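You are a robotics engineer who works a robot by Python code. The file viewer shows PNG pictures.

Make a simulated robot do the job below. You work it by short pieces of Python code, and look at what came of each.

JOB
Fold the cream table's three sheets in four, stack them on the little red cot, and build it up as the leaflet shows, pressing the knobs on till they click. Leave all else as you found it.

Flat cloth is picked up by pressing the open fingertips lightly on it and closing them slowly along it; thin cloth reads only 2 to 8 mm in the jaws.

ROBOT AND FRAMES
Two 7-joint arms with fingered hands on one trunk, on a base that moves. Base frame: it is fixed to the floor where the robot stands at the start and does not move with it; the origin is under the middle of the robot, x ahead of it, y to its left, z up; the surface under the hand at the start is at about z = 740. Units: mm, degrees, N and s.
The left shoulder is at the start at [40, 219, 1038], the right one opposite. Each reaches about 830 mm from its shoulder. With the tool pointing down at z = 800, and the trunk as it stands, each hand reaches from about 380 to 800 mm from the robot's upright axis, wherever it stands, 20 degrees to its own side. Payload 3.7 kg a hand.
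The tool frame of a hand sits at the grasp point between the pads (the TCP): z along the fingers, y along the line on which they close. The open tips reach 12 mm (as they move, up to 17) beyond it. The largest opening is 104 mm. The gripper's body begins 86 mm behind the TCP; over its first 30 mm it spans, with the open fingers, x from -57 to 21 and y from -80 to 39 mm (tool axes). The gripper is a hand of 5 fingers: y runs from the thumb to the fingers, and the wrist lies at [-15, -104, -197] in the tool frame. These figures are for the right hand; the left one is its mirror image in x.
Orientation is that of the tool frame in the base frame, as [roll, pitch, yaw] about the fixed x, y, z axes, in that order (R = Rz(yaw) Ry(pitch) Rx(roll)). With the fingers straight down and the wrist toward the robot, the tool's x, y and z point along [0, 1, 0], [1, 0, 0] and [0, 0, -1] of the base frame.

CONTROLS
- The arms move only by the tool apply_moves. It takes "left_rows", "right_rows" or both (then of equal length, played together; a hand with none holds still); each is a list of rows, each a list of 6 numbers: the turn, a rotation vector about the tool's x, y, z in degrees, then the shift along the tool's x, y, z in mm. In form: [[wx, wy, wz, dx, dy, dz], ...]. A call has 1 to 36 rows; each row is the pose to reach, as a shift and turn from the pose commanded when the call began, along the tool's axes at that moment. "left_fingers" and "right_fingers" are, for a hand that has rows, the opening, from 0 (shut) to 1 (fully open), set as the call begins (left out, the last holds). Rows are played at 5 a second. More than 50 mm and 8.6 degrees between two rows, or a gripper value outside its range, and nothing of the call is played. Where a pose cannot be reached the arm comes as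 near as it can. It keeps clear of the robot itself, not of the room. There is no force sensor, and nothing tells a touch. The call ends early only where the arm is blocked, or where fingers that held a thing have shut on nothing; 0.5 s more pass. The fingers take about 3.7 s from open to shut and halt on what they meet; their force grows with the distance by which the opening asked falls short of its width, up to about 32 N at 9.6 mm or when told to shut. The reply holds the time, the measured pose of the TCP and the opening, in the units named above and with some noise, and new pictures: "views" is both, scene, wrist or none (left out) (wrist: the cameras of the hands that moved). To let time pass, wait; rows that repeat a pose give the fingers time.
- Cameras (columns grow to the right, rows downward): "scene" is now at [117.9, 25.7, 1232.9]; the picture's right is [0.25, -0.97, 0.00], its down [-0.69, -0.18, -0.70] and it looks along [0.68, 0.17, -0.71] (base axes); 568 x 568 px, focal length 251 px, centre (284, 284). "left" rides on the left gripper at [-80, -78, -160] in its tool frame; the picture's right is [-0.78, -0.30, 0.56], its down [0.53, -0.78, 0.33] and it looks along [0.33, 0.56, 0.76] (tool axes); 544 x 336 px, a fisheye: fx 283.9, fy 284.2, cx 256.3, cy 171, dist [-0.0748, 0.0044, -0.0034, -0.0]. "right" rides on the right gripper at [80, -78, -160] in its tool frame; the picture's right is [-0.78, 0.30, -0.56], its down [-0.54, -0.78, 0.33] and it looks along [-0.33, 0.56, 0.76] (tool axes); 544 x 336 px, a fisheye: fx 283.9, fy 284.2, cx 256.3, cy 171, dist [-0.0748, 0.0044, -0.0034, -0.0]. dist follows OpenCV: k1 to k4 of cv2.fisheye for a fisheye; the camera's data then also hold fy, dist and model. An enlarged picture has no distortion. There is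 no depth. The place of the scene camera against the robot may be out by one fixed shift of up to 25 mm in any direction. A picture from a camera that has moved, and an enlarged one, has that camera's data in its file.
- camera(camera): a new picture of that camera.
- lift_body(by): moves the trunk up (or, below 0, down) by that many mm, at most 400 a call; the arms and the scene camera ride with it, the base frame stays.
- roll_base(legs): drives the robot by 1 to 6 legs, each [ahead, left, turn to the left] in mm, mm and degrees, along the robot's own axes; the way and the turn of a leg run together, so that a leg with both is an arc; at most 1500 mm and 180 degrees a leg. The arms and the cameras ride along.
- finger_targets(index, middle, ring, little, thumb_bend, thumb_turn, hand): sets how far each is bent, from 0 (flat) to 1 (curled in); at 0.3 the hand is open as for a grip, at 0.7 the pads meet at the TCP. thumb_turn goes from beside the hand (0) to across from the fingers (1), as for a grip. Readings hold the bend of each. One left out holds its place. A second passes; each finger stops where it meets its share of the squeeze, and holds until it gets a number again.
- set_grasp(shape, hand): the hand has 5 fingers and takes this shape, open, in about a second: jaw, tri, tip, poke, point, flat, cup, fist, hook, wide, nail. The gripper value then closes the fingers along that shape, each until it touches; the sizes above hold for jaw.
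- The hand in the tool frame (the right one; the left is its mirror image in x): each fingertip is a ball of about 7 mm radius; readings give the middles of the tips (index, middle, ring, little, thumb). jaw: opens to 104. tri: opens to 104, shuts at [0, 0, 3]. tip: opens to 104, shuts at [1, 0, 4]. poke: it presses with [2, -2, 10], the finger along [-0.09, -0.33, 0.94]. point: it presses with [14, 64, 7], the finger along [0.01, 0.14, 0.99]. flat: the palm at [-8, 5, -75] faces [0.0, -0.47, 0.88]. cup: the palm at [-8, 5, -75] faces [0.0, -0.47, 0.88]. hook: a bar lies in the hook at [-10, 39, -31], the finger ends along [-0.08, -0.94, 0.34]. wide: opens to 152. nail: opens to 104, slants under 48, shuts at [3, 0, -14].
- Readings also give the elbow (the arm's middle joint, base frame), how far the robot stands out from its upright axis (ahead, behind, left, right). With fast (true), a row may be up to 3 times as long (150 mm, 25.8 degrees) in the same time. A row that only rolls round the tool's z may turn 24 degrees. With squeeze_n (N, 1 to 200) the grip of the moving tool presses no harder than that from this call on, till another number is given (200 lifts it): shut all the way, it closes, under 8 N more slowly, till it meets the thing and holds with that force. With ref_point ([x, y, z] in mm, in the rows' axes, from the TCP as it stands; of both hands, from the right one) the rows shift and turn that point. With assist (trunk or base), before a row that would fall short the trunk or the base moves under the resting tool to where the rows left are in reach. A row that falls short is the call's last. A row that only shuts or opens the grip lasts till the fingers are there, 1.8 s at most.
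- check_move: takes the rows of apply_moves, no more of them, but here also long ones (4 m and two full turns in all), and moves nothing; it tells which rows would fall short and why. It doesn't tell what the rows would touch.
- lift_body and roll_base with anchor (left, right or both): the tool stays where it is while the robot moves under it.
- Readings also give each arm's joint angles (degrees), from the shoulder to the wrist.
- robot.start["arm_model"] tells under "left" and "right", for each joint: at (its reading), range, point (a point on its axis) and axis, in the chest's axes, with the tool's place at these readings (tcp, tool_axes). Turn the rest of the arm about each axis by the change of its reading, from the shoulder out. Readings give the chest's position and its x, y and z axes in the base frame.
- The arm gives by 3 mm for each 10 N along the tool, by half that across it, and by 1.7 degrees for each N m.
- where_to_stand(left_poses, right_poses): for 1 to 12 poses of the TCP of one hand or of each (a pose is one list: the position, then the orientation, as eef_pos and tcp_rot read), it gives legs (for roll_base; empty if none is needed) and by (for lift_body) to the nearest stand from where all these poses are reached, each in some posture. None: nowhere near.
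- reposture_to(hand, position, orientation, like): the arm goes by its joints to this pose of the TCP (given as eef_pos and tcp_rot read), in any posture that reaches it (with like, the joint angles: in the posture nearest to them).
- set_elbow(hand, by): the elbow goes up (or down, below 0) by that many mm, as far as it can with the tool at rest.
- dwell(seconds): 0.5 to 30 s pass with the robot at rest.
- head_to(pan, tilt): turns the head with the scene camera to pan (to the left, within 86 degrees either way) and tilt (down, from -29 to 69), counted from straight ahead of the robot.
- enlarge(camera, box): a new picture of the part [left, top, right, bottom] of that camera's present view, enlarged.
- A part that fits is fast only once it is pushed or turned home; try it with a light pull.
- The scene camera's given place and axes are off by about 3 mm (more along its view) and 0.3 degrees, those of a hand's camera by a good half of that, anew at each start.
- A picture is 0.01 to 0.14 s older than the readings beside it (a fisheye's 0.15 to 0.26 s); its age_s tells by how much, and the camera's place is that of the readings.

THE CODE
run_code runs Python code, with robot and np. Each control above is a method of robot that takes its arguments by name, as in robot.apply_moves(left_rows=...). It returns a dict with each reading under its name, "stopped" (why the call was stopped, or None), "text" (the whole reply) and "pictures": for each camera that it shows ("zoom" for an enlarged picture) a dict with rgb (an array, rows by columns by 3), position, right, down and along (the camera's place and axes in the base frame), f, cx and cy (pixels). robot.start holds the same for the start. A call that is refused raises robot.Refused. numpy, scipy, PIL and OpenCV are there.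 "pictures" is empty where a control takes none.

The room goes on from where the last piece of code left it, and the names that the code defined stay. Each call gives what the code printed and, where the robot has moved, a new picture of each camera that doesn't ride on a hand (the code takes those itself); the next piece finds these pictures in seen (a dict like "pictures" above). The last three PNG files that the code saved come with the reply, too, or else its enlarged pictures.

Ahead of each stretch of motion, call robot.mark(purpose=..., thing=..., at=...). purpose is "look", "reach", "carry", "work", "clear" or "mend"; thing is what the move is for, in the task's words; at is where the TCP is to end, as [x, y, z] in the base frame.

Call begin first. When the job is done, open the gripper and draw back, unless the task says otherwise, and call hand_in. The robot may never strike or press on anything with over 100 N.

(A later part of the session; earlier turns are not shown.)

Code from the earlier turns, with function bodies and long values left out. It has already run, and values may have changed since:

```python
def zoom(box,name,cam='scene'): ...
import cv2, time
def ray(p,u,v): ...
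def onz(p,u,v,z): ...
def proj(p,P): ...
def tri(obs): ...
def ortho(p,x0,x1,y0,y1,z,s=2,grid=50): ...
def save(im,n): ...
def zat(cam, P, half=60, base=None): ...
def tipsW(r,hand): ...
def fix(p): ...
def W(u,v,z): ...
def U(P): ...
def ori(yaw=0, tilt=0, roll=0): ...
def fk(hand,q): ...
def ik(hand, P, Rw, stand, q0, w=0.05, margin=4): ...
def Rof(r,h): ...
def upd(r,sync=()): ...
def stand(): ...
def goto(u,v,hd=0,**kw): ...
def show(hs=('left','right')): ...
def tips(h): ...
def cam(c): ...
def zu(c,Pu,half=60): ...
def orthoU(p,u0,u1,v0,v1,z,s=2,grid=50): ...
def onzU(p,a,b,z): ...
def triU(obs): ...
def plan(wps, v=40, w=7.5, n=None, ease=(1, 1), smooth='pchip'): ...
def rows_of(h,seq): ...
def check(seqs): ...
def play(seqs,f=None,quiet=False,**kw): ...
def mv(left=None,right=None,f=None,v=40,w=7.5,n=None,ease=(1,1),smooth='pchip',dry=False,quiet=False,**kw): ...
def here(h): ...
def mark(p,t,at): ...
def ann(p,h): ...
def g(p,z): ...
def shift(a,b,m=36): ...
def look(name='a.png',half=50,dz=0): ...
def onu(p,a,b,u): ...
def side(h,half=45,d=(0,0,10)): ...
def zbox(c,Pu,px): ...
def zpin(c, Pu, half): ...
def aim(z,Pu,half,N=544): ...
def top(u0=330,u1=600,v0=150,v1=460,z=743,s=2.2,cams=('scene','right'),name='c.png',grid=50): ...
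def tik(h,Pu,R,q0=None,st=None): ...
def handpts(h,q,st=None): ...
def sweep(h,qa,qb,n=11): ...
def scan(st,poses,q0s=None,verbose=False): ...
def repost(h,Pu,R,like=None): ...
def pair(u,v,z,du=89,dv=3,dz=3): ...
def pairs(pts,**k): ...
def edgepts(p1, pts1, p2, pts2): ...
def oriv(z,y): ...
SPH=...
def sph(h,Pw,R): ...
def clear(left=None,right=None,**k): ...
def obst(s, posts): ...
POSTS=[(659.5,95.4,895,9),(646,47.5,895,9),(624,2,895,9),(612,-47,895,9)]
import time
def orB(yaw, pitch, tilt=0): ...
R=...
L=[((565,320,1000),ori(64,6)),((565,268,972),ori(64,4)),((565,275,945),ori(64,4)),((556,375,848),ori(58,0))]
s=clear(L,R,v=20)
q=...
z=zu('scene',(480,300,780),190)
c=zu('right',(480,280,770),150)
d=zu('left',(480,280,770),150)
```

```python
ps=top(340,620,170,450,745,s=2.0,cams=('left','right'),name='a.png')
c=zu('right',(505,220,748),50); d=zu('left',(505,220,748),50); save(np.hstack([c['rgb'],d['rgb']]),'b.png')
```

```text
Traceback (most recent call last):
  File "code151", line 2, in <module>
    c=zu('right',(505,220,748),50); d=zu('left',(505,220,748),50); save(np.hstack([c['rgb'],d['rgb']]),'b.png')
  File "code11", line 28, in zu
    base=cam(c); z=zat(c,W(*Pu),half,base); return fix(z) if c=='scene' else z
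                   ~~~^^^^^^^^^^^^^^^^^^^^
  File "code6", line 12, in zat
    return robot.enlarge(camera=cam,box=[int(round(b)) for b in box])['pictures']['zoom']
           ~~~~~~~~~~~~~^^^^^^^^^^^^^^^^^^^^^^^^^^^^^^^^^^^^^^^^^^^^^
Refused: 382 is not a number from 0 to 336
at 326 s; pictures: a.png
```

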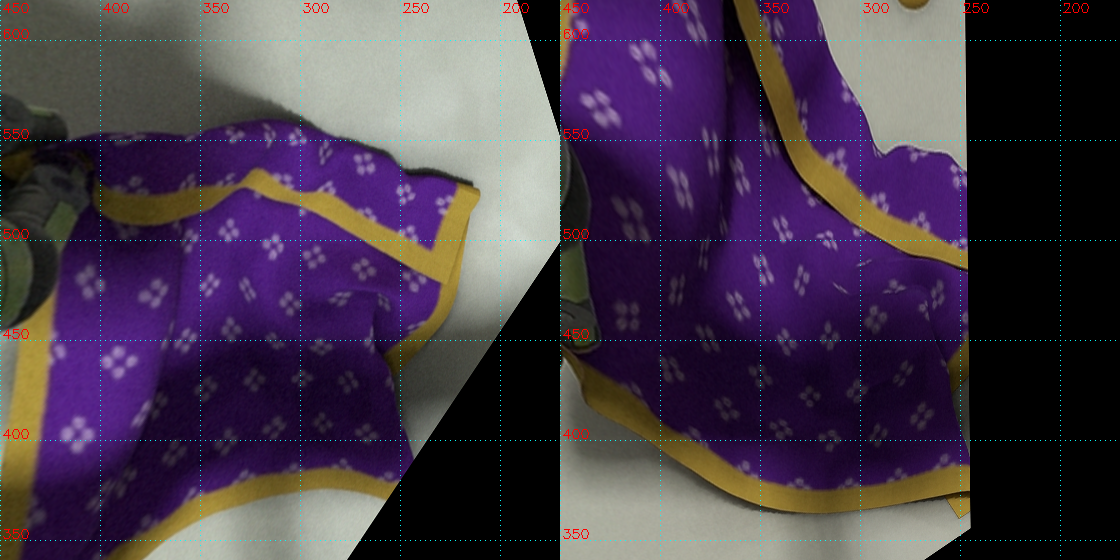

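```python
oR5=ori(0,10,45); oL5=ori(10,0,-50)
L=[((575,420,870),ori(50,0)),((580,490,890),ori(25,0,-20)),((530,510,890),oL5)]
R=[((405,330,880),orB(80,-5,12)),((460,285,975),ori(40,12,25)),((525,290,1060),oR5)]
s=clear(L,R,v=28); obst(s,POSTS); r=mv(L,R,v=28,dry=True)
q=None
for P,R_ in R: q=tik('right',P,R_,q)
q=None
for P,R_ in L+[((500,350,850),ori(10,0,-65)),((490,340,850),ori(45,0,-65)),((480,330,850),ori(65,0,-60))]: q=tik('left',P,R_,q)
```

```text
hand-hand [48, 49, 48, 39, 47, 60, 71, 78, 90, 110, 129, 153, 178, 198, 220, 241, 249, 250]
left posts [191, 202, 218, 236, 259, 282, 305, 328, 350, 371, 381, 386, 392, 397, 403, 408, 410, 411] shelf 65
right posts [281, 280, 279, 275, 266, 254, 245, 237, 228, 222, 218, 215, 213, 213, 215, 218, 220, 221] shelf 86
18 rows
every row is in reach
left fingertips at the last pose, as now bent (base frame): [[471.0, 559.0, 895.0], [465.0, 570.0, 880.0], [446.0, 630.0, 911.0], [440.0, 640.0, 905.0], [458.0, 563.0, 888.0]]
right fingertips at the last pose, as now bent (base frame): [[488.0, 357.0, 1064.0], [491.0, 348.0, 1051.0], [480.0, 285.0, 1087.0], [479.0, 273.0, 1082.0], [481.0, 351.0, 1056.0]]
right [405 330 880] [ 80.  21. -77. 123.  65. -59.  23.] 0.0 0.0 elbow [409. -95. 985.]
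right [460 285 975] [ 82.  29. -63. 121.  69. -67.  63.] 0.0 0.0 elbow [ 393. -140. 1004.]
right [ 525  290 1060] [ 86.  21. -57. 118.  49. -86. 107.] 0.0 0.0 elbow [ 412.  -98. 1027.]
left [575 420 870] [ 123.   30. -126.  107.   80.  -84.  122.] 0.0 0.0 elbow [ 356.  582. 1179.]
left [580 490 890] [ 127.   65. -128.  118.   66.  -55.   93.] 0.0 0.0 elbow [ 239.  717. 1117.]
left [530 510 890] [ 126.   91. -132.  116.  106.  -28.   41.] 0.1 0.0 elbow [ 126.  755. 1030.]
left [500 350 850] [ 112.   69. -143.  131.  144.   22.   14.] 0.1 0.0 elbow [ 232.  730. 1067.]
left [490 340 850] [ 38.  53. -73. 140. 160.  78. -25.] 31.5 2.2 elbow [244. 678. 876.]
left [480 330 850] [ 23.  21. -58. 140. 143. 111. -53.] 14.0 1.3 elbow [238. 534. 761.]
at 326 s; pictures: scene
```

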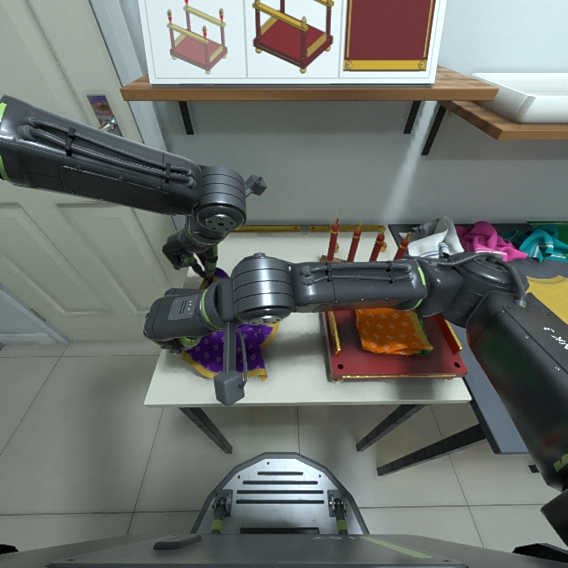

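```python
oR5=ori(-8,0,45); oL5=ori(8,0,-30)
L=[((575,420,870),ori(50,0)),((580,480,890),ori(25,0,-15)),((545,480,895),oL5)]
R=[((405,330,880),orB(80,-5,12)),((465,285,975),ori(38,8,25)),((540,280,1062),oR5)]
s=clear(L,R,v=28); obst(s,POSTS); r=mv(L,R,v=28,dry=True)
q=None
for P,R_ in R+[((540,280,1062),ori(-35,0,45))]: q=tik('right',P,R_,q)
q=None
for P,R_ in L+[((530,345,855),ori(10,0,-40)),((510,335,855),ori(35,0,-45)),((500,325,855),ori(60,0,-45))]: q=tik('left',P,R_,q)
```

```text
hand-hand [48, 49, 47, 38, 46, 57, 66, 69, 77, 90, 104, 120, 136, 145, 158, 170, 178, 181]
left posts [191, 202, 219, 238, 259, 280, 301, 320, 338, 353, 366, 371, 372, 374, 376, 377, 378, 378] shelf 65
right posts [281, 280, 279, 274, 264, 253, 244, 234, 225, 218, 213, 208, 205, 204, 204, 206, 207, 208] shelf 69
18 rows
every row is in reach
left fingertips at the last pose, as now bent (base frame): [[489.0, 530.0, 897.0], [483.0, 545.0, 887.0], [469.0, 591.0, 938.0], [464.0, 603.0, 936.0], [476.0, 536.0, 892.0]]
right fingertips at the last pose, as now bent (base frame): [[505.0, 349.0, 1066.0], [506.0, 339.0, 1052.0], [499.0, 277.0, 1090.0], [497.0, 265.0, 1085.0], [497.0, 343.0, 1059.0]]
right [405 330 880] [ 80.  21. -77. 123.  65. -59.  23.] 0.0 0.0 elbow [409. -95. 985.]
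right [465 285 975] [ 84.  28. -64. 118.  73. -69.  62.] 0.0 0.0 elbow [ 397. -135. 1015.]
right [ 540  280 1062] [ 90.  23. -59. 112.  59. -83. 107.] 0.0 0.0 elbow [ 408. -109. 1045.]
right [ 540  280 1062] [  96.   12.  -65.  113.   48. -107.  135.] 0.0 0.0 elbow [ 421.  -49. 1078.]
left [575 420 870] [ 123.   30. -126.  107.   80.  -84.  122.] 0.0 0.0 elbow [ 356.  582. 1179.]
left [580 480 890] [ 128.   59. -128.  117.   67.  -59.   94.] 0.0 0.0 elbow [ 258.  702. 1134.]
left [545 480 895] [ 127.   78. -127.  119.   82.  -41.   64.] 0.0 0.0 elbow [ 186.  744. 1078.]
left [530 345 855] [ 102.   64. -112.  130.   42.  -40.  115.] 0.1 0.0 elbow [ 266.  714. 1061.]
left [510 335 855] [  92.   54. -106.  140.   24.  -75.  151.] 9.7 0.6 elbow [ 314.  683. 1040.]
left [500 325 855] [  82.   37.  -96.  139.   28. -111.  168.] 10.0 2.2 elbow [374. 612. 999.]
at 326 s; pictures: scene
```

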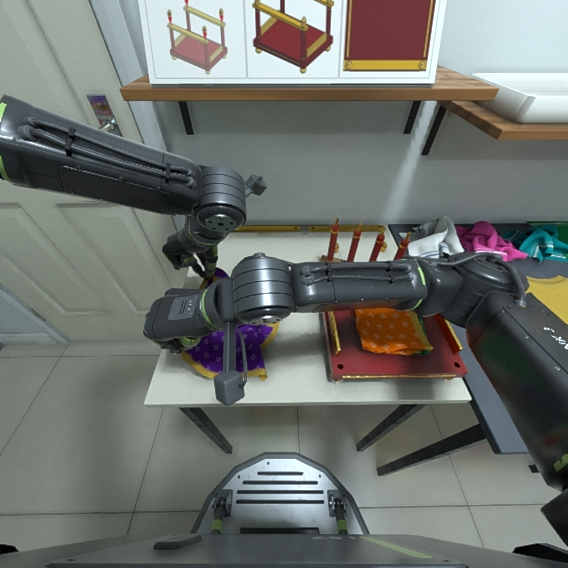

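```python
mark('mend','purple sheet: let go of the pleat that curls its edge',(556,375,848))
mv(left=[((556,375,848),ori(58,0))],f=26,n=4,quiet=True,squeeze_n=200)
mark('mend','purple sheet: hang it from the right hand to take the next corner',(540,280,1062))
L=[((575,420,875),ori(50,0)),((580,480,890),ori(25,0,-15)),((545,480,895),oL5)]
mv(L,R,v=26,squeeze_n=10)
time.sleep(3)
z=zu('scene',(530,300,900),190); c=zu('right',(530,300,880),130); d=zu('left',(530,300,860),130)
save(z['rgb'],'b.png'); save(np.hstack([c['rgb'],d['rgb']]),'a.png')
```

```text
left tcp [545.6 480.6 893.6] err [ 0.6  0.6 -1.4] 0.1 w 26.9 q [ 123.   78. -122.  119.   81.  -42.   65.] elb [ 187.  745. 1072.]
right tcp [ 540.6  280.5 1061.3] err [ 0.6  0.5 -0.7] 0.4 w 0.0 q [ 90.  24. -59. 113.  59. -83. 108.] elb [ 407. -111. 1049.]
t 331.6 stopped None chest [  71.6  221.3 1035.7]
at 335 s; pictures: scene, b.png, a.png
```

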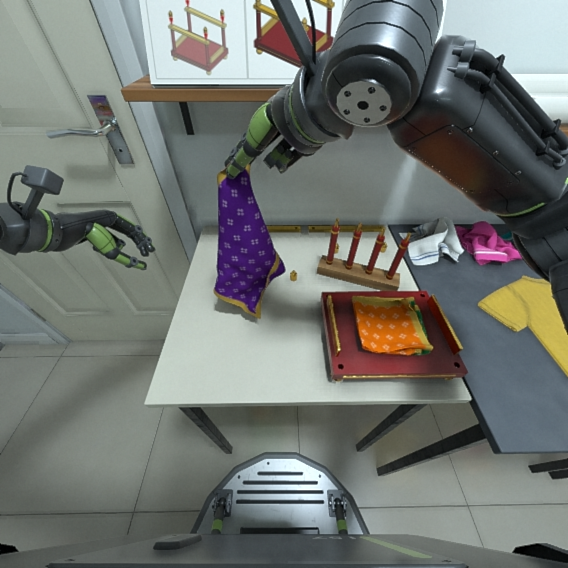

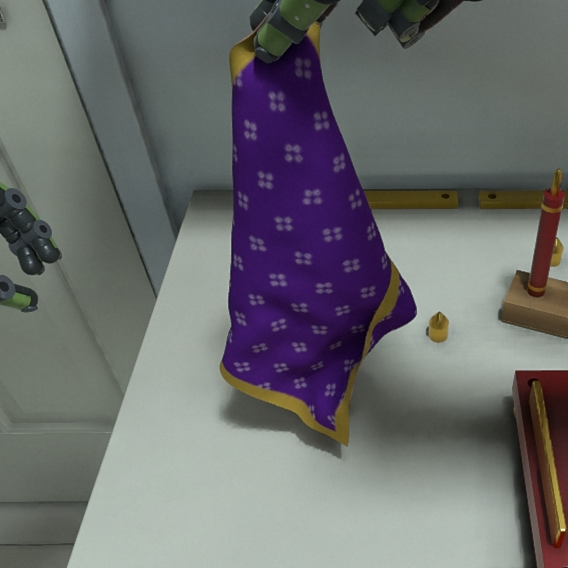

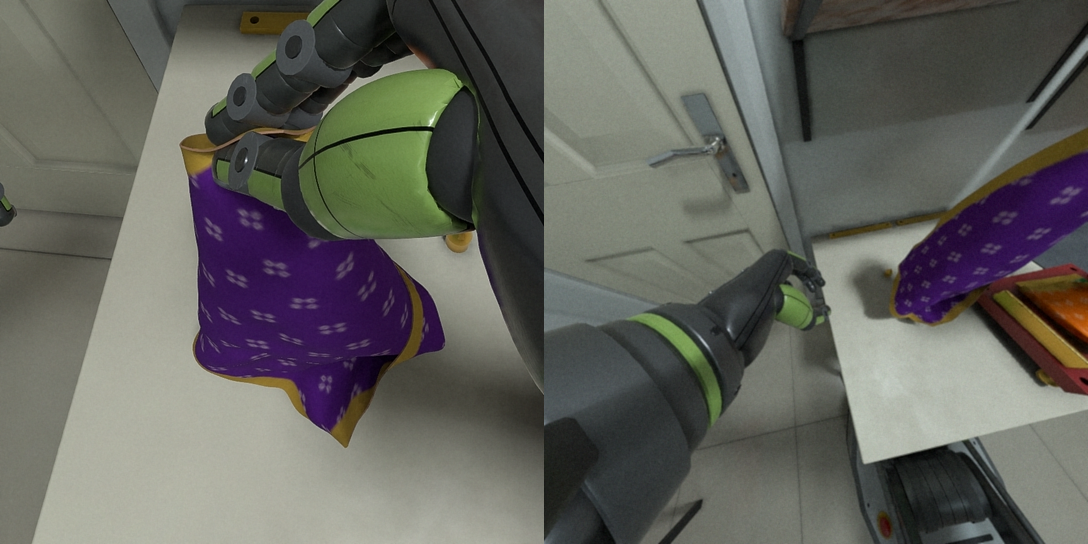

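```python
pl=cam('left'); save(cv2.resize(pl['rgb'],None,fx=2,fy=2,interpolation=cv2.INTER_CUBIC),'a.png')
print(proj(pl,np.array([W(570,310,850),W(540,280,1060)])))
d=robot.enlarge(camera='left',box=[330,130,500,336])['pictures']['zoom']; save(d['rgb'],'c.png')
z=zu('scene',(530,300,900),190); save(z['rgb'],'b.png')
```

```text
[[424.85894869 181.24332885]
 [548.34095822  32.4163558 ]]
at 335 s; pictures: a.png, c.png, b.png
```

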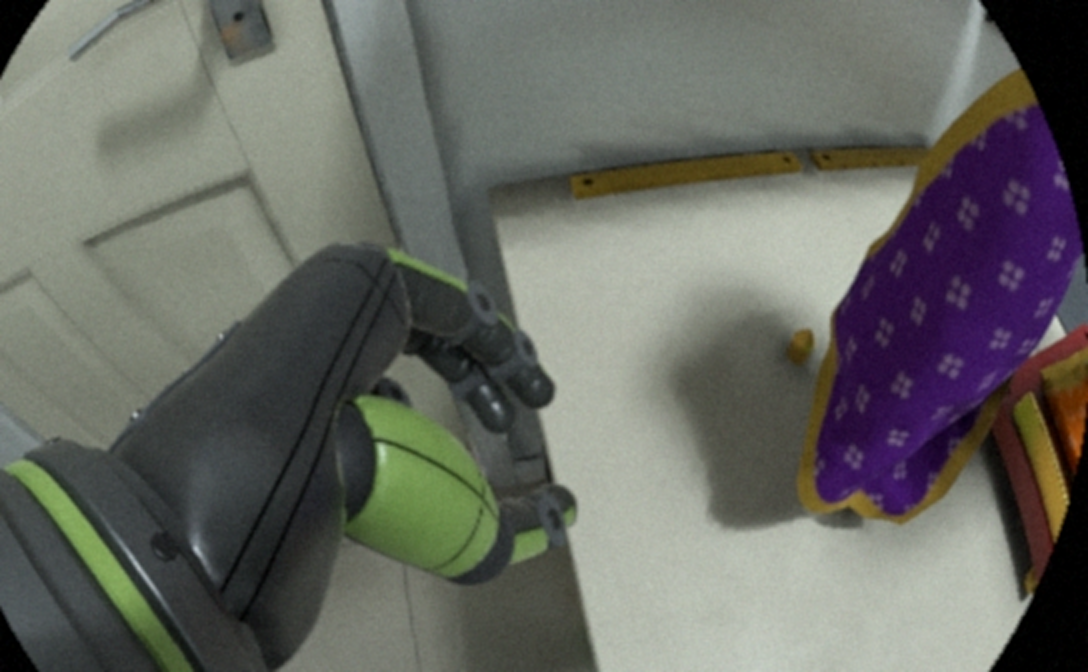

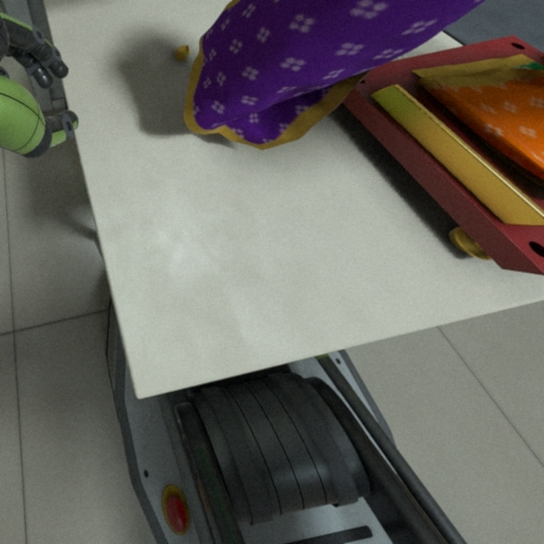

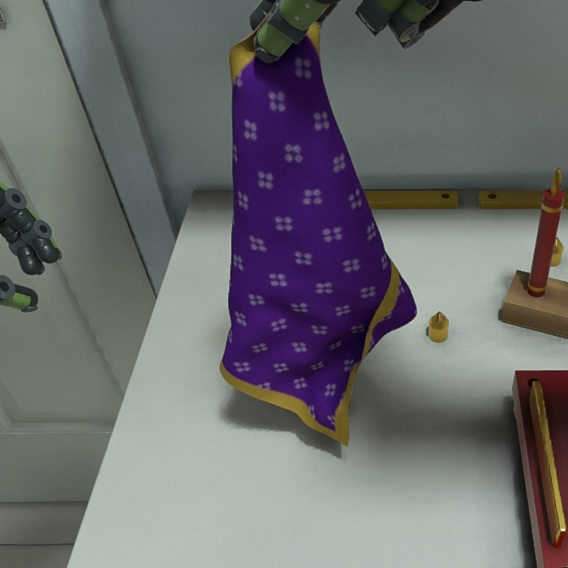

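```python
d=robot.enlarge(camera='left',box=[390,70,490,170])['pictures']['zoom']; save(d['rgb'],'c.png')
for u in (560,580,600,620):
    P=onu(pl,434,125,u); print(P, round(np.linalg.norm(P-here('right'))))
for yaw,ro in ((30,45),(45,35),(60,25),(75,15),(90,5)):
    R_=ori(yaw,0,ro); tik('right',(500,270,1062),R_)
    A=np.array([U(p) for p in sph('right',W(500,270,1062),R_)]); print('   max u',(A[:,0]+SPH[:,3]).max().round())
for yaw in (0,-30,-60,-90):
    tik('left',(530,325,860),ori(yaw,0,-42),[100,60,-100,115,70,-50,60])
```

```text
[560.  356.5 952.9] 135
[580.  330.  926.7] 150
[600.  303.5 900.6] 174
[620.  277.  874.5] 204
right [ 500  270 1062] [ 79.  23. -44. 102.  87. -77.  59.] 0.0 0.0 elbow [ 403. -114.  994.]
   max u 587.0
right [ 500  270 1062] [ 82.  17. -43.  91.  92. -87.  39.] 0.0 0.0 elbow [ 416.  -78. 1010.]
   max u 595.0
right [ 500  270 1062] [ 86.  11. -43.  83.  94. -94.  20.] 0.1 0.0 elbow [ 423.  -48. 1029.]
   max u 596.0
right [ 500  270 1062] [ 89.   7. -43.  78.  94. -99.   3.] 0.1 0.0 elbow [ 426.  -27. 1044.]
   max u 586.0
right [ 500  270 1062] [  90.    5.  -43.   76.   95. -102.  -14.] 0.1 0.0 elbow [ 426.  -15. 1052.]
   max u 580.0
left [530 325 860] [ 86.  64. -94. 125.  57. -36.  91.] 0.0 0.0 elbow [ 269.  715. 1025.]
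left [530 325 860] [ 78.  58. -81. 104. 114. -43.  17.] 0.1 0.0 elbow [ 293.  697. 1000.]
left [530 325 860] [ 73.  42. -70.  79. 126. -75. -15.] 0.1 0.0 elbow [351. 637. 971.]
left [530 325 860] [  77.   23.  -68.   53.  124. -105.  -38.] 0.2 0.0 elbow [404. 545. 976.]
at 335 s; pictures: c.png
```

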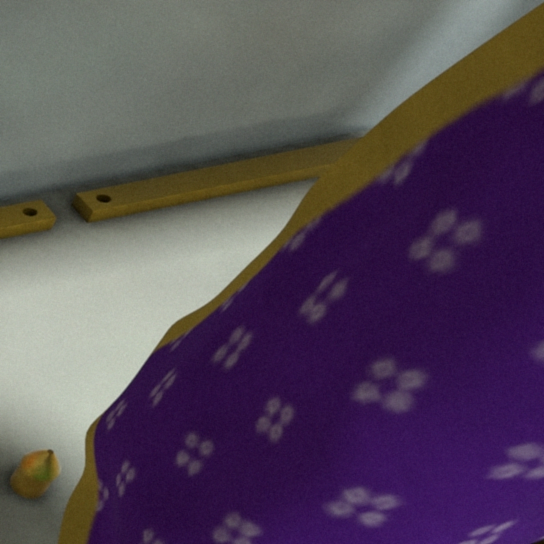

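```python
oR6=ori(100,0,18)
R=[((515,275,1066),ori(45,0,35)),((495,270,1066),oR6)]
L=[((560,480,897),ori(-15,0,-30)),((570,480,900),ori(-40,0,-30))]
s=clear(L,R,w=7); obst(s,POSTS); r=mv(L,R,w=7,dry=True); tik('right',*R[-1]); tik('left',*L[-1])
mark('mend','purple sheet: turn its next corner to the left hand',(495,270,1066))
mv(L,R,w=7)
time.sleep(4)
z=zu('scene',(495,300,900),190); c=zu('right',(495,300,880),130); d=zu('left',(495,320,860),110)
save(z['rgb'],'b.png'); save(np.hstack([c['rgb'],d['rgb']]),'a.png')
```

```text
hand-hand [182, 184, 186, 189, 192, 195, 199, 201, 201, 200, 197, 195, 193, 192, 191, 192, 189, 188, 187]
left posts [378, 378, 377, 377, 376, 376, 375, 374, 372, 371, 369, 368, 365, 363, 361, 359, 357, 356, 355] shelf 51
right posts [208, 209, 211, 214, 218, 222, 227, 232, 239, 245, 251, 257, 262, 262, 263, 263, 264, 265, 265] shelf 24
19 rows
every row is in reach
left fingertips at the last pose, as now bent (base frame): [[523.0, 523.0, 900.0], [531.0, 536.0, 891.0], [533.0, 588.0, 935.0], [539.0, 599.0, 934.0], [493.0, 553.0, 896.0]]
right fingertips at the last pose, as now bent (base frame): [[451.0, 322.0, 1065.0], [466.0, 326.0, 1059.0], [504.0, 334.0, 1120.0], [517.0, 335.0, 1121.0], [461.0, 317.0, 1062.0]]
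right [ 495  270 1066] [  92.   -1.  -41.   58.  103. -111.  -22.] 0.1 0.0 elbow [ 425.   20. 1063.]
left [570 480 900] [ 98.  62. -96.  81. 134. -66. -19.] 0.1 0.0 elbow [ 278.  708. 1057.]
left tcp [570.7 480.1 898.6] err [ 0.7  0.1 -1.4] 0.5 w 26.9 q [ 105.   61. -108.   81.  140.  -63.  -22.] elb [ 276.  707. 1076.]
right tcp [ 494.9  269.5 1065.4] err [-0.1 -0.5 -0.6] 0.2 w 0.0 q [  99.    5.  -59.   59.  119. -102.  -25.] elb [ 421.  -13. 1098.]
t 339.5 stopped None chest [  72.6  221.7 1036.6]
at 340 s; pictures: scene, b.png, a.png
```

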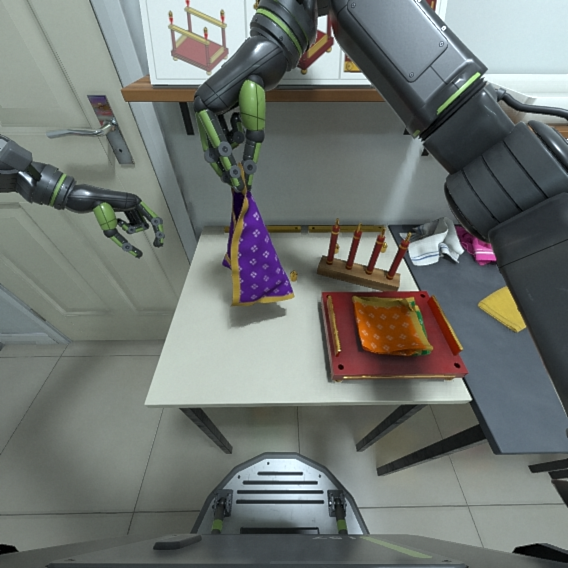

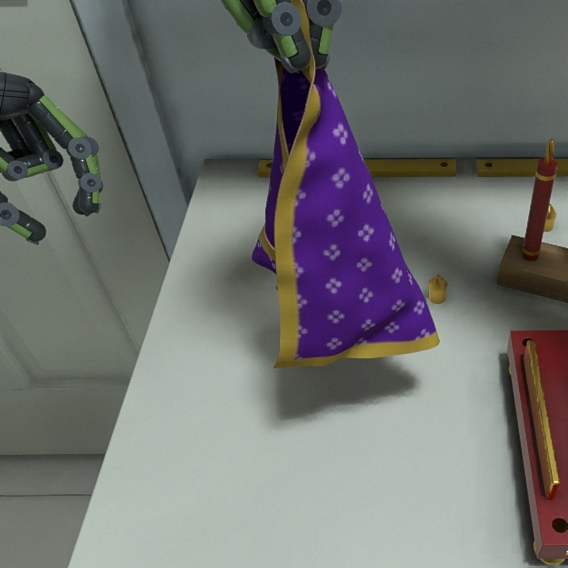

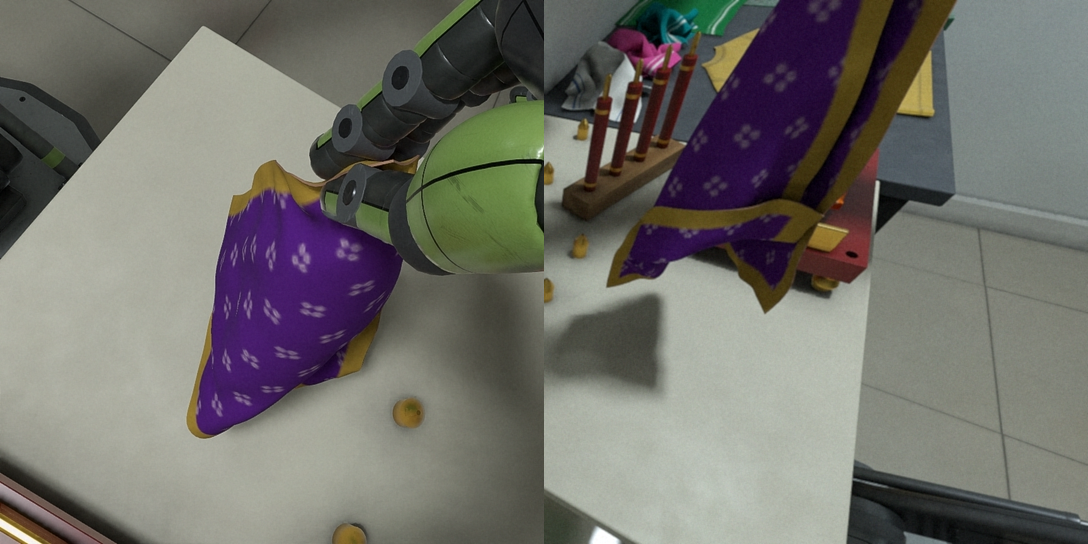

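```python
time.sleep(2)
z=zu('scene',(470,300,860),70); d=zu('left',(470,305,860),60)
save(z['rgb'],'b.png'); save(d['rgb'],'a.png')
```

```text
at 340 s; pictures: b.png, a.png
```

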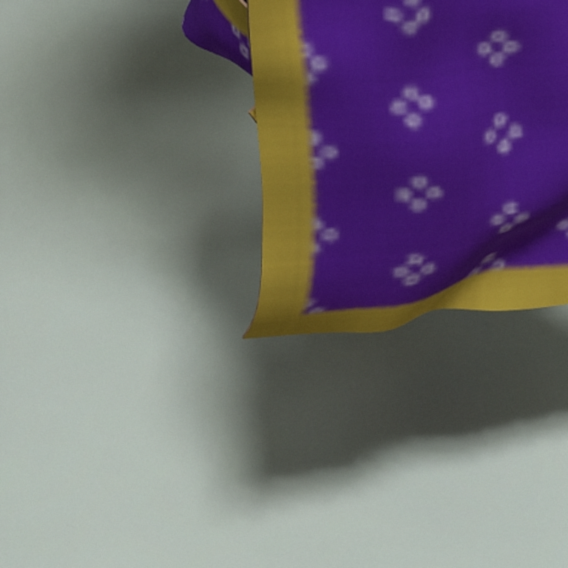

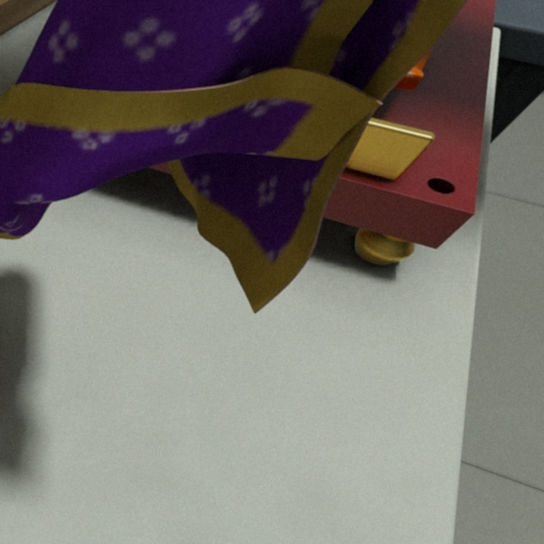

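```python
print('tip',triU([(z,242,338),(d,255,313)]))
print('inner',triU([(z,305,313),(d,272,262)]))
print('bottom edge',triU([(z,385,332),(d,199,232)]), triU([(z,445,308),(d,190,200)]))
print('side edge',triU([(z,261,290),(d,300,275)]),triU([(z,262,200),(d,328,200)]))
print('P1 tip',onu(d,382,102,480),onu(d,382,102,495),triU([(z,250,5),(d,382,102)]))
for yaw,ro in ((0,-40),(-10,-40),(-20,-40),(-15,-30)):
    tik('left',(478,298,850),ori(yaw,0,ro))
```

```text
tip (array([454.6, 307.4, 860.1]), [0.7, 0.7])
inner (array([456.3, 291.3, 867.8]), [0.8, 0.8])
bottom edge (array([471.4, 272.2, 849. ]), [6.9, 6.9]) (array([478.2, 257.7, 849.8]), [6.6, 6.6])
side edge (array([452.8, 301.6, 877.5]), [2.0, 2.0]) (array([459.3, 298.1, 902.7]), [1.6, 1.6])
P1 tip [480.  370.5 977. ] [ 495.   434.9 1016. ] (array([471. , 300.2, 942.7]), [9.5, 9.5])
left [478 298 850] [ 67.  62. -76. 136.  46. -51.  98.] 0.1 0.0 elbow [268. 710. 979.]
left [478 298 850] [ 76.  64. -84. 131.  60. -40.  81.] 0.2 0.0 elbow [ 267.  714. 1000.]
left [478 298 850] [  90.   63. -100.  124.   81.  -29.   58.] 0.2 0.0 elbow [ 276.  711. 1036.]
left [478 298 850] [ 85.  60. -90. 130.  64. -47.  75.] 0.1 0.0 elbow [ 290.  702. 1022.]
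at 340 s; pictures: none, as the robot has not moved
```

```python
oL6=ori(0,-4,-34)
L=[((505,400,897),ori(-14,-2,-30)),((461,332,884),oL6)]
s=clear(L); r=mv(left=L,dry=True)
q=None
for P,R_ in L+[((459,288,871),oL6)]: q=tik('left',P,R_,q)
```

```text
hand-hand [181, 165, 142, 114, 93, 86, 85, 86]
8 rows
every row is in reach
left fingertips at the last pose, as now bent (base frame): [[441.0, 375.0, 884.0], [439.0, 389.0, 874.0], [411.0, 434.0, 916.0], [409.0, 448.0, 914.0], [399.0, 379.0, 882.0]]
left [505 400 897] [ 112.   72. -110.  120.   99.  -43.   41.] 0.1 0.0 elbow [ 224.  734. 1075.]
left [461 332 884] [ 105.   67. -105.  137.   65.  -47.   92.] 0.1 0.0 elbow [ 249.  725. 1069.]
left [459 288 871] [ 100.   58. -103.  138.   55.  -50.  105.] 0.0 0.0 elbow [ 296.  697. 1067.]
at 340 s; pictures: scene
```

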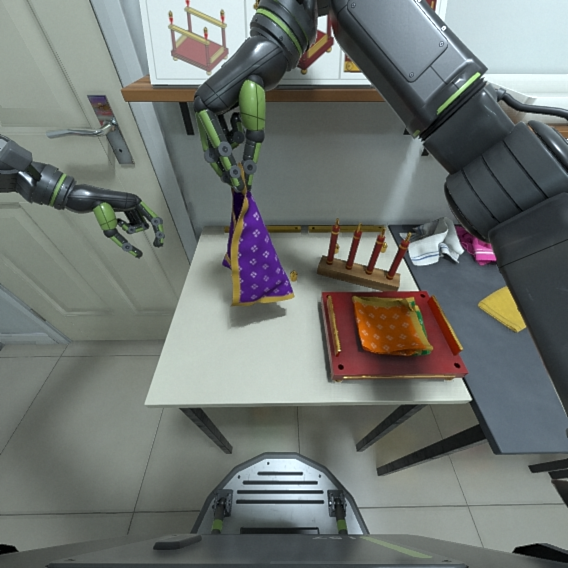

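```python
mark('reach','purple sheet: hanging corner',(459,288,871))
mv(left=L,v=32)
d=zu('left',(459,298,871),45); z=zu('scene',(459,300,871),70)
im=ann(d,'left')
T=oL6.apply(np.array([[-8,19,4],[9,19,4],[0,-20,2],[0,0,3]]))+W(459,288,871)
for q,col in zip(proj(d,T),((255,0,0),(255,0,0),(0,255,0),(255,255,255))): cv2.circle(im,(int(q[0]),int(q[1])),5,col,-1)
save(im,'a.png'); save(ann(z,'left'),'b.png')
```

```text
left tcp [461.4 332.2 883.9] err [ 0.4  0.2 -0.1] 0.2 w 26.9 q [ 119.   65. -120.  138.   64.  -41.   96.] elb [ 247.  719. 1100.]
t 341.8 stopped None chest [  72.   221.2 1036.8]
at 342 s; pictures: scene, a.png, b.png
```

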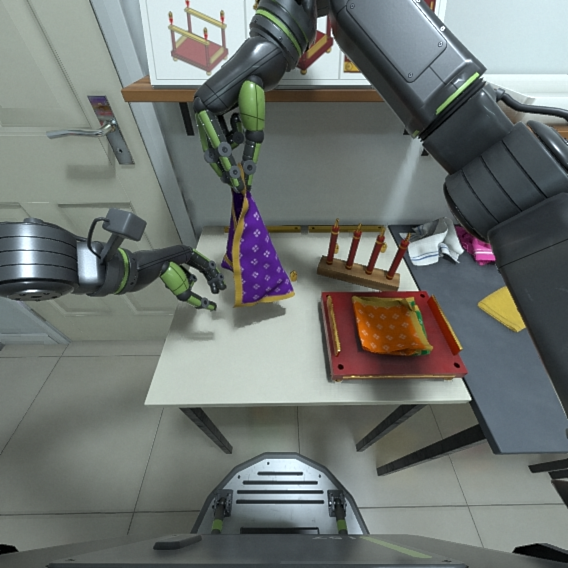

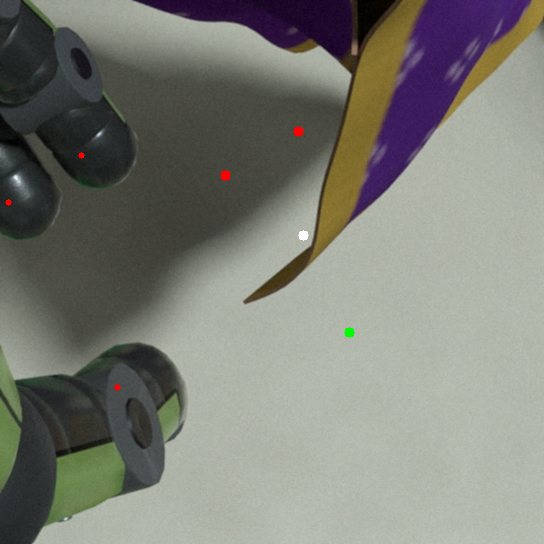

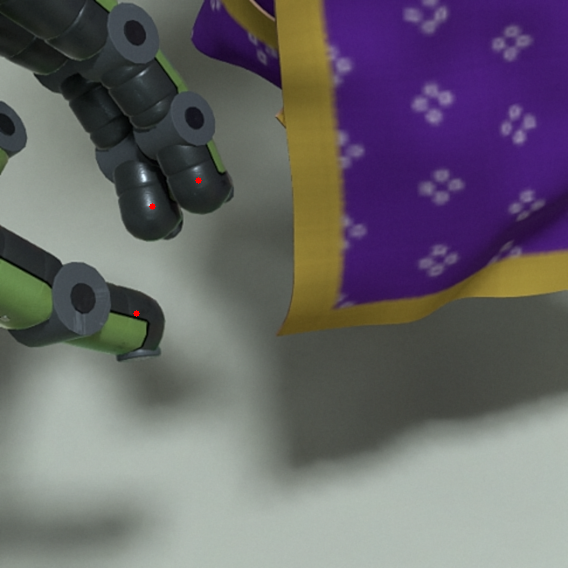

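```python
print('tip',triU([(z,277,335),(d,244,302)]),'bend',triU([(z,293,290),(d,313,247)]))
mv(left=[((456,286,874),oL6)],v=14)
d=zu('left',(456,292,871),40); z=zu('scene',(456,292,871),55)
save(ann(d,'left'),'a.png'); save(ann(z,'left'),'b.png')
```

```text
tip (array([451.5, 301.2, 861.3]), [1.6, 1.6]) bend (array([449.1, 293.1, 884.1]), [2.6, 2.6])
left tcp [456.7 286.5 873.9] err [ 0.7  0.5 -0.1] 0.2 w 26.9 q [ 115.   55. -118.  138.   53.  -44.  112.] elb [ 295.  688. 1110.]
t 343.5 stopped None chest [  72.2  221.  1035.9]
at 344 s; pictures: scene, a.png, b.png
```

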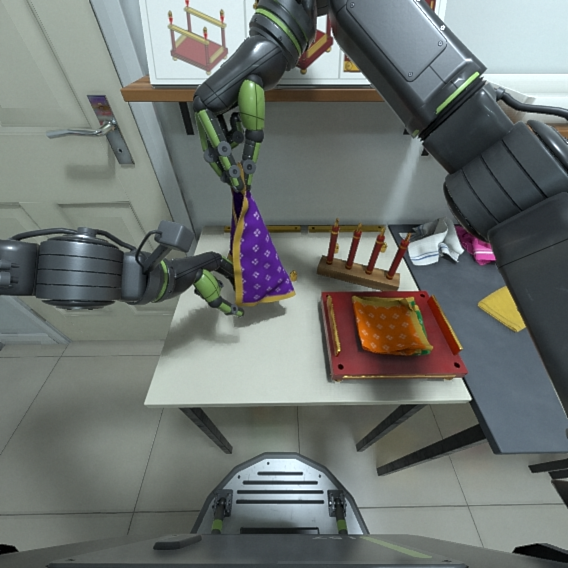

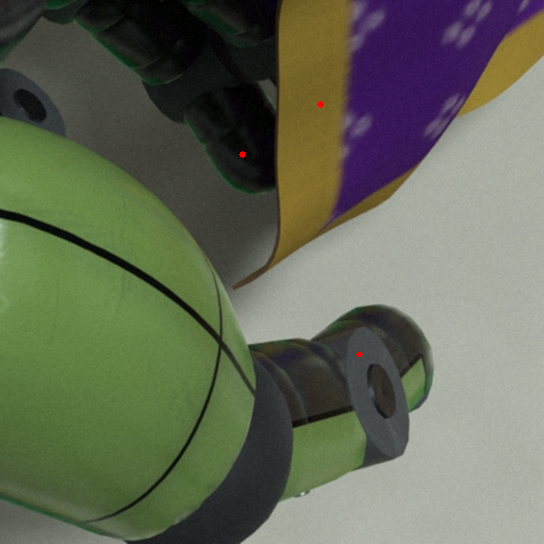

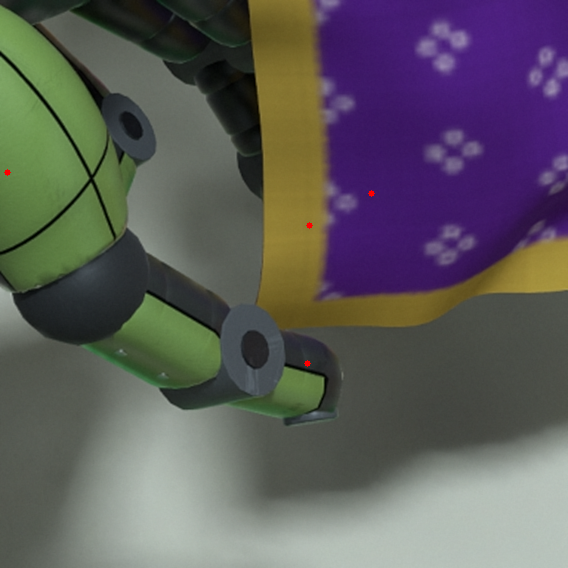

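```python
mv(left=[((456,282,876),oL6),((456,282,876.2),oL6)],f=0,n=8,ease=(0,1),squeeze_n=10)
d=zu('left',(456,285,873),40); z=zu('scene',(456,285,873),55)
save(d['rgb'],'a.png'); save(z['rgb'],'b.png')
oL7=ori(-10,8,-14); oR7=ori(12,8,20)
L=[((458,335,905),ori(-4,0,-30)),((470,385,965),ori(-8,4,-22)),((475,408,1010),oL7)]
R=[((490,255,1062),ori(72,2,20)),((480,225,1040),ori(38,5,20)),((475,212,1012),oR7)]
s=clear(L,R,v=20); obst(s,POSTS); r=mv(L,R,v=20,dry=True)
print(round(np.linalg.norm(here('left')-here('right'))),[round(np.linalg.norm(s['left'][i][0]-s['right'][i][0])) for i in range(len(s['left']))])
```

```text
left tcp [456.4 282.3 875.9] err [ 0.4  0.3 -0.3] 0.2 w 0.0 q [ 115.   54. -117.  138.   53.  -44.  113.] elb [ 298.  684. 1112.]
t 346.9 stopped None chest [  72.2  221.  1036. ]
hand-hand [78, 84, 93, 100, 104, 110, 116, 123, 133, 142, 150, 148, 138, 131, 128]
left posts [242, 250, 261, 271, 282, 291, 301, 310, 319, 327, 336, 344, 350, 354, 356] shelf 128
right posts [265, 265, 264, 263, 262, 258, 248, 238, 230, 222, 216, 210, 206, 204, 203] shelf 27
15 rows
every row is in reach
left fingertips at the last pose, as now bent (base frame): [[426.0, 449.0, 1008.0], [427.0, 467.0, 1003.0], [414.0, 501.0, 1065.0], [413.0, 514.0, 1068.0], [418.0, 458.0, 1004.0]]
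right fingertips at the last pose, as now bent (base frame): [[446.0, 276.0, 1011.0], [452.0, 262.0, 1004.0], [450.0, 218.0, 1063.0], [451.0, 205.0, 1063.0], [441.0, 265.0, 1007.0]]
194 [193, 190, 186, 182, 179, 176, 174, 173, 175, 177, 181, 186, 191, 195, 196]
at 347 s; pictures: scene, a.png, b.png
```

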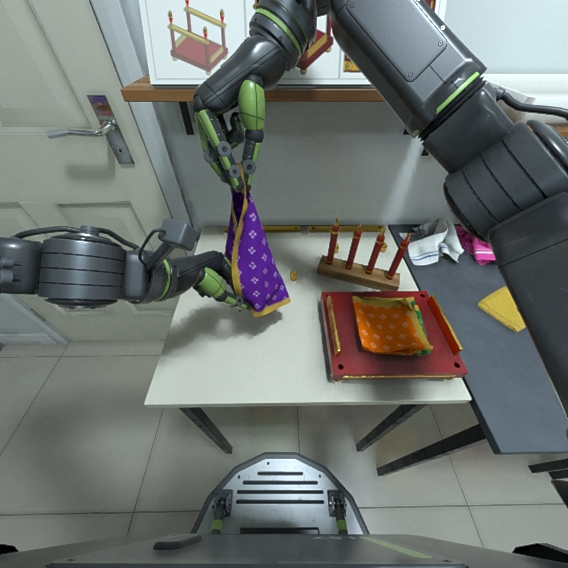

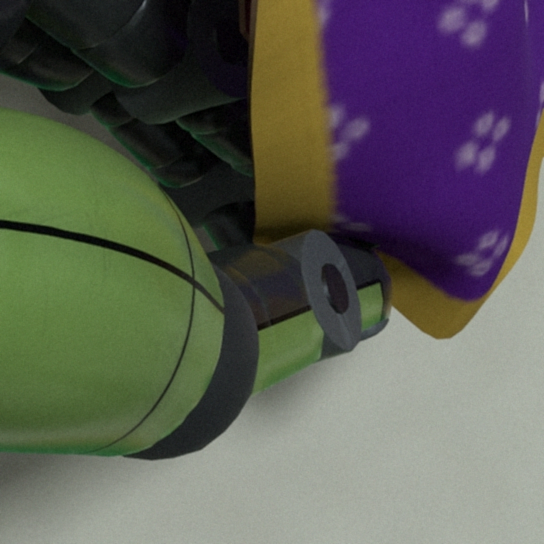

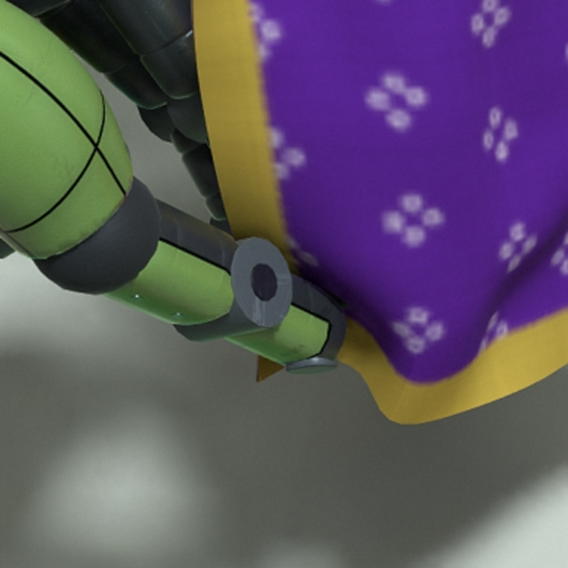

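```python
mark('work','purple sheet: spread it between the hands',(475,409,1010))
L[-1]=((475,409,1010),oL7); R[-1]=((475,211,1012),oR7)
mv(L,R,v=20,squeeze_n=10)
time.sleep(3)
z=zu('scene',(475,310,890),170); save(z['rgb'],'b.png')
save(np.vstack([cam('left')['rgb'],cam('right')['rgb']]),'a.png')
```

```text
left tcp [ 475.   408.3 1009.2] err [-0.  -0.7 -0.8] 0.2 w 0.0 q [ 142.   70. -114.  131.   90.  -61.   62.] elb [ 197.  730. 1131.]
right tcp [ 474.1  212.  1012.1] err [-0.9  1.   0.1] 0.4 w 0.0 q [105.  37. -74. 127.  72. -78.  90.] elb [ 363. -177. 1110.]
t 350.7 stopped None chest [  71.1  220.6 1035.8]
at 353 s; pictures: scene, b.png, a.png
```

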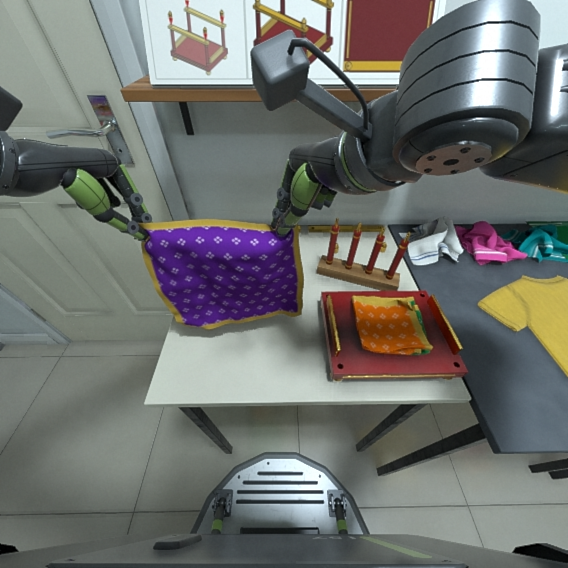

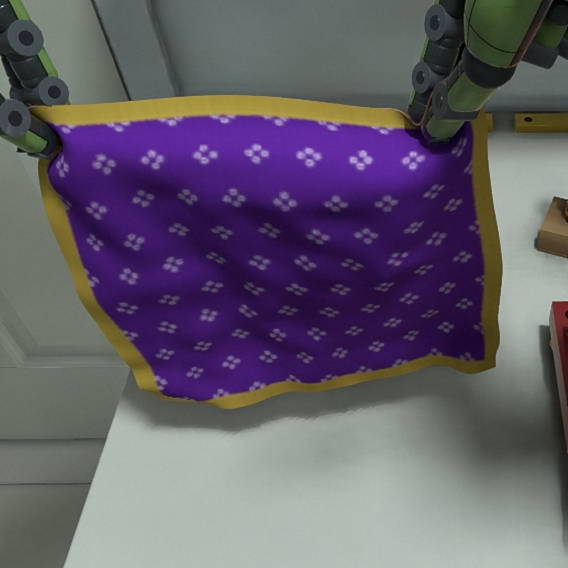

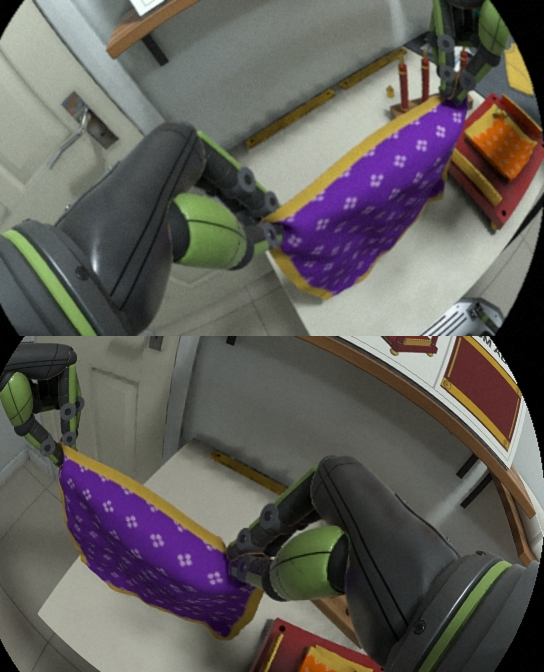

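```python
z=zu('scene',(485,310,820),150); c=zu('right',(480,310,850),140); d=zu('left',(480,310,850),140)
save(z['rgb'],'b.png'); save(np.hstack([c['rgb'],d['rgb']]),'a.png')
```

```text
at 353 s; pictures: b.png, a.png
```

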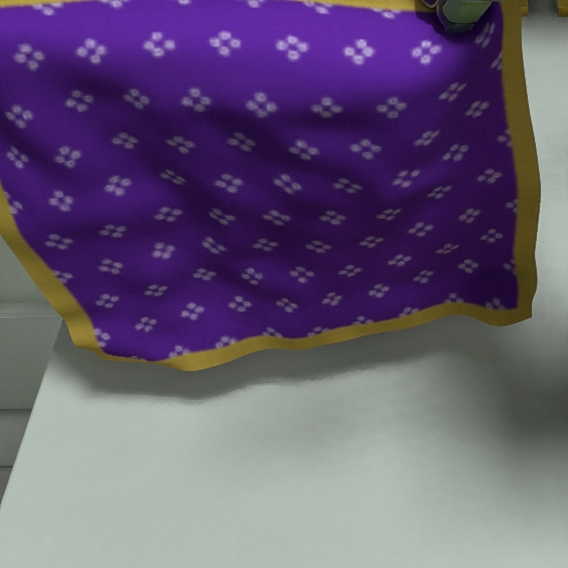

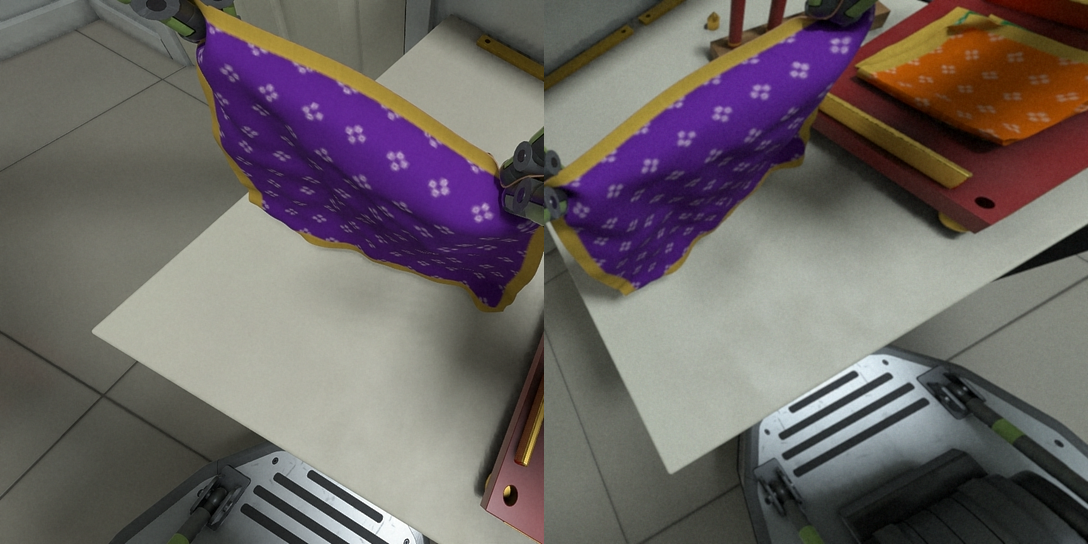

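```python
print('BL',triU([(z,75,345),(c,249,200),(d,625-544,296)]))
print('BR',triU([(z,531,318),(c,503,311),(d,803-544,165)]))
print('mid',triU([(z,185,371),(c,305,242),(d,676-544,272)]))
print('mid2',triU([(z,440,316),(c,455,284),(d,768-544,176)]))
print('top mid',triU([(c,350,72),(d,680-544,72)]))
q=None;q2=None
for u,zz,t in ((560,975,0),(500,895,-10),(440,865,-20),(480,820,-25),(535,764,-25)):
    q=tik('left',(u,409,zz),ori(-10,t,-10),q); q2=tik('right',(u,211,zz+2),ori(12,t,14),q2)
```

```text
BL (array([443.1, 409. , 823.8]), [0.7, 3.3, 2.9])
BR (array([478.4, 177.2, 789.4]), [4.7, 3.0, 6.2])
mid (array([442.2, 356.6, 802.8]), [2.2, 3.2, 3.8])
mid2 (array([473.7, 225.4, 807.9]), [1.7, 1.8, 2.9])
top mid (array([ 470.9,  312. , 1031.7]), [5.3, 5.3])
left [560 409 975] [ 130.   56. -116.  111.   94.  -57.   49.] 0.0 0.0 elbow [ 265.  689. 1156.]
right [560 211 977] [101.  30. -79. 105.  75. -76.  70.] 0.0 0.0 elbow [ 386. -143. 1094.]
left [500 409 895] [ 126.   59. -120.  120.   91.  -57.   53.] 0.0 0.0 elbow [ 261.  701. 1134.]
right [500 211 897] [ 95.  32. -83. 114.  76. -76.  75.] 0.0 0.0 elbow [ 386. -152. 1061.]
left [440 409 865] [ 125.   61. -122.  126.   96.  -62.   54.] 0.0 0.0 elbow [ 256.  706. 1127.]
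right [440 211 867] [ 92.  32. -84. 118.  82. -78.  78.] 0.0 0.0 elbow [ 388. -152. 1049.]
left [480 409 820] [ 116.   53. -123.  113.   98.  -58.   46.] 0.0 0.0 elbow [ 298.  681. 1117.]
right [480 211 822] [ 87.  29. -87. 106.  83. -75.  66.] 0.0 0.0 elbow [ 395. -138. 1023.]
left [535 409 764] [ 106.   46. -123.   99.   99.  -52.   39.] 0.0 0.0 elbow [ 338.  653. 1091.]
right [535 211 766] [ 82.  25. -89.  91.  81. -69.  56.] 0.0 0.0 elbow [ 401. -117.  994.]
at 353 s; pictures: none, as the robot has not moved
```

```python
def PP(pts,vl=409,vr=211):
    return [((u,vl,zz),ori(-10,t,-10)) for u,zz,t in pts],[((u,vr,zz+2),ori(12,t,14)) for u,zz,t in pts]
L,R=PP([(560,1000,5),(590,980,3),(578,953,0),(520,925,-6),(470,903,-12),(440,870,-18)])
s=clear(L,R,v=16); obst(s,POSTS); r=mv(L,R,v=16,dry=True)
assert 'every row' in r['text']
mark('work','purple sheet: first fold, lay the lower half',(440,409,870))
mv(L,R,v=16)
z=zu('scene',(500,310,780),170); c=zu('right',(520,310,760),150); d=zu('left',(520,310,760),150)
save(z['rgb'],'b.png'); save(np.hstack([c['rgb'],d['rgb']]),'a.png')
```

```text
hand-hand [128, 123, 115, 109, 104, 101, 100, 100, 99, 99, 98, 97, 96, 95, 94, 93, 92, 91, 89, 87, 85, 84, 84]
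left posts [355, 350, 343, 337, 331, 326, 320, 315, 309, 306, 304, 304, 305, 306, 308, 311, 314, 318, 321, 322, 323, 324, 324] shelf 27
right posts [201, 195, 187, 179, 171, 162, 154, 144, 132, 120, 110, 106, 106, 109, 113, 117, 124, 131, 137, 142, 146, 148, 149] shelf 25
23 rows
every row is in reach
left fingertips at the last pose, as now bent (base frame): [[391.0, 446.0, 866.0], [389.0, 464.0, 863.0], [409.0, 492.0, 927.0], [410.0, 504.0, 931.0], [382.0, 455.0, 868.0]]
right fingertips at the last pose, as now bent (base frame): [[409.0, 270.0, 870.0], [413.0, 254.0, 867.0], [441.0, 228.0, 927.0], [445.0, 215.0, 929.0], [405.0, 261.0, 871.0]]
left tcp [441.2 408.5 869.6] err [ 1.2 -0.5 -0.4] 0.5 w 0.0 q [ 129.   61. -124.  128.   94.  -60.   55.] elb [ 250.  708. 1132.]
right tcp [439.6 210.9 872.2] err [-0.4 -0.1  0.2] 0.4 w 0.0 q [ 93.  32. -84. 121.  81. -78.  80.] elb [ 387. -154. 1054.]
t 357.6 stopped None chest [  71.6  220.5 1035.5]
at 358 s; pictures: scene, b.png, a.png
```

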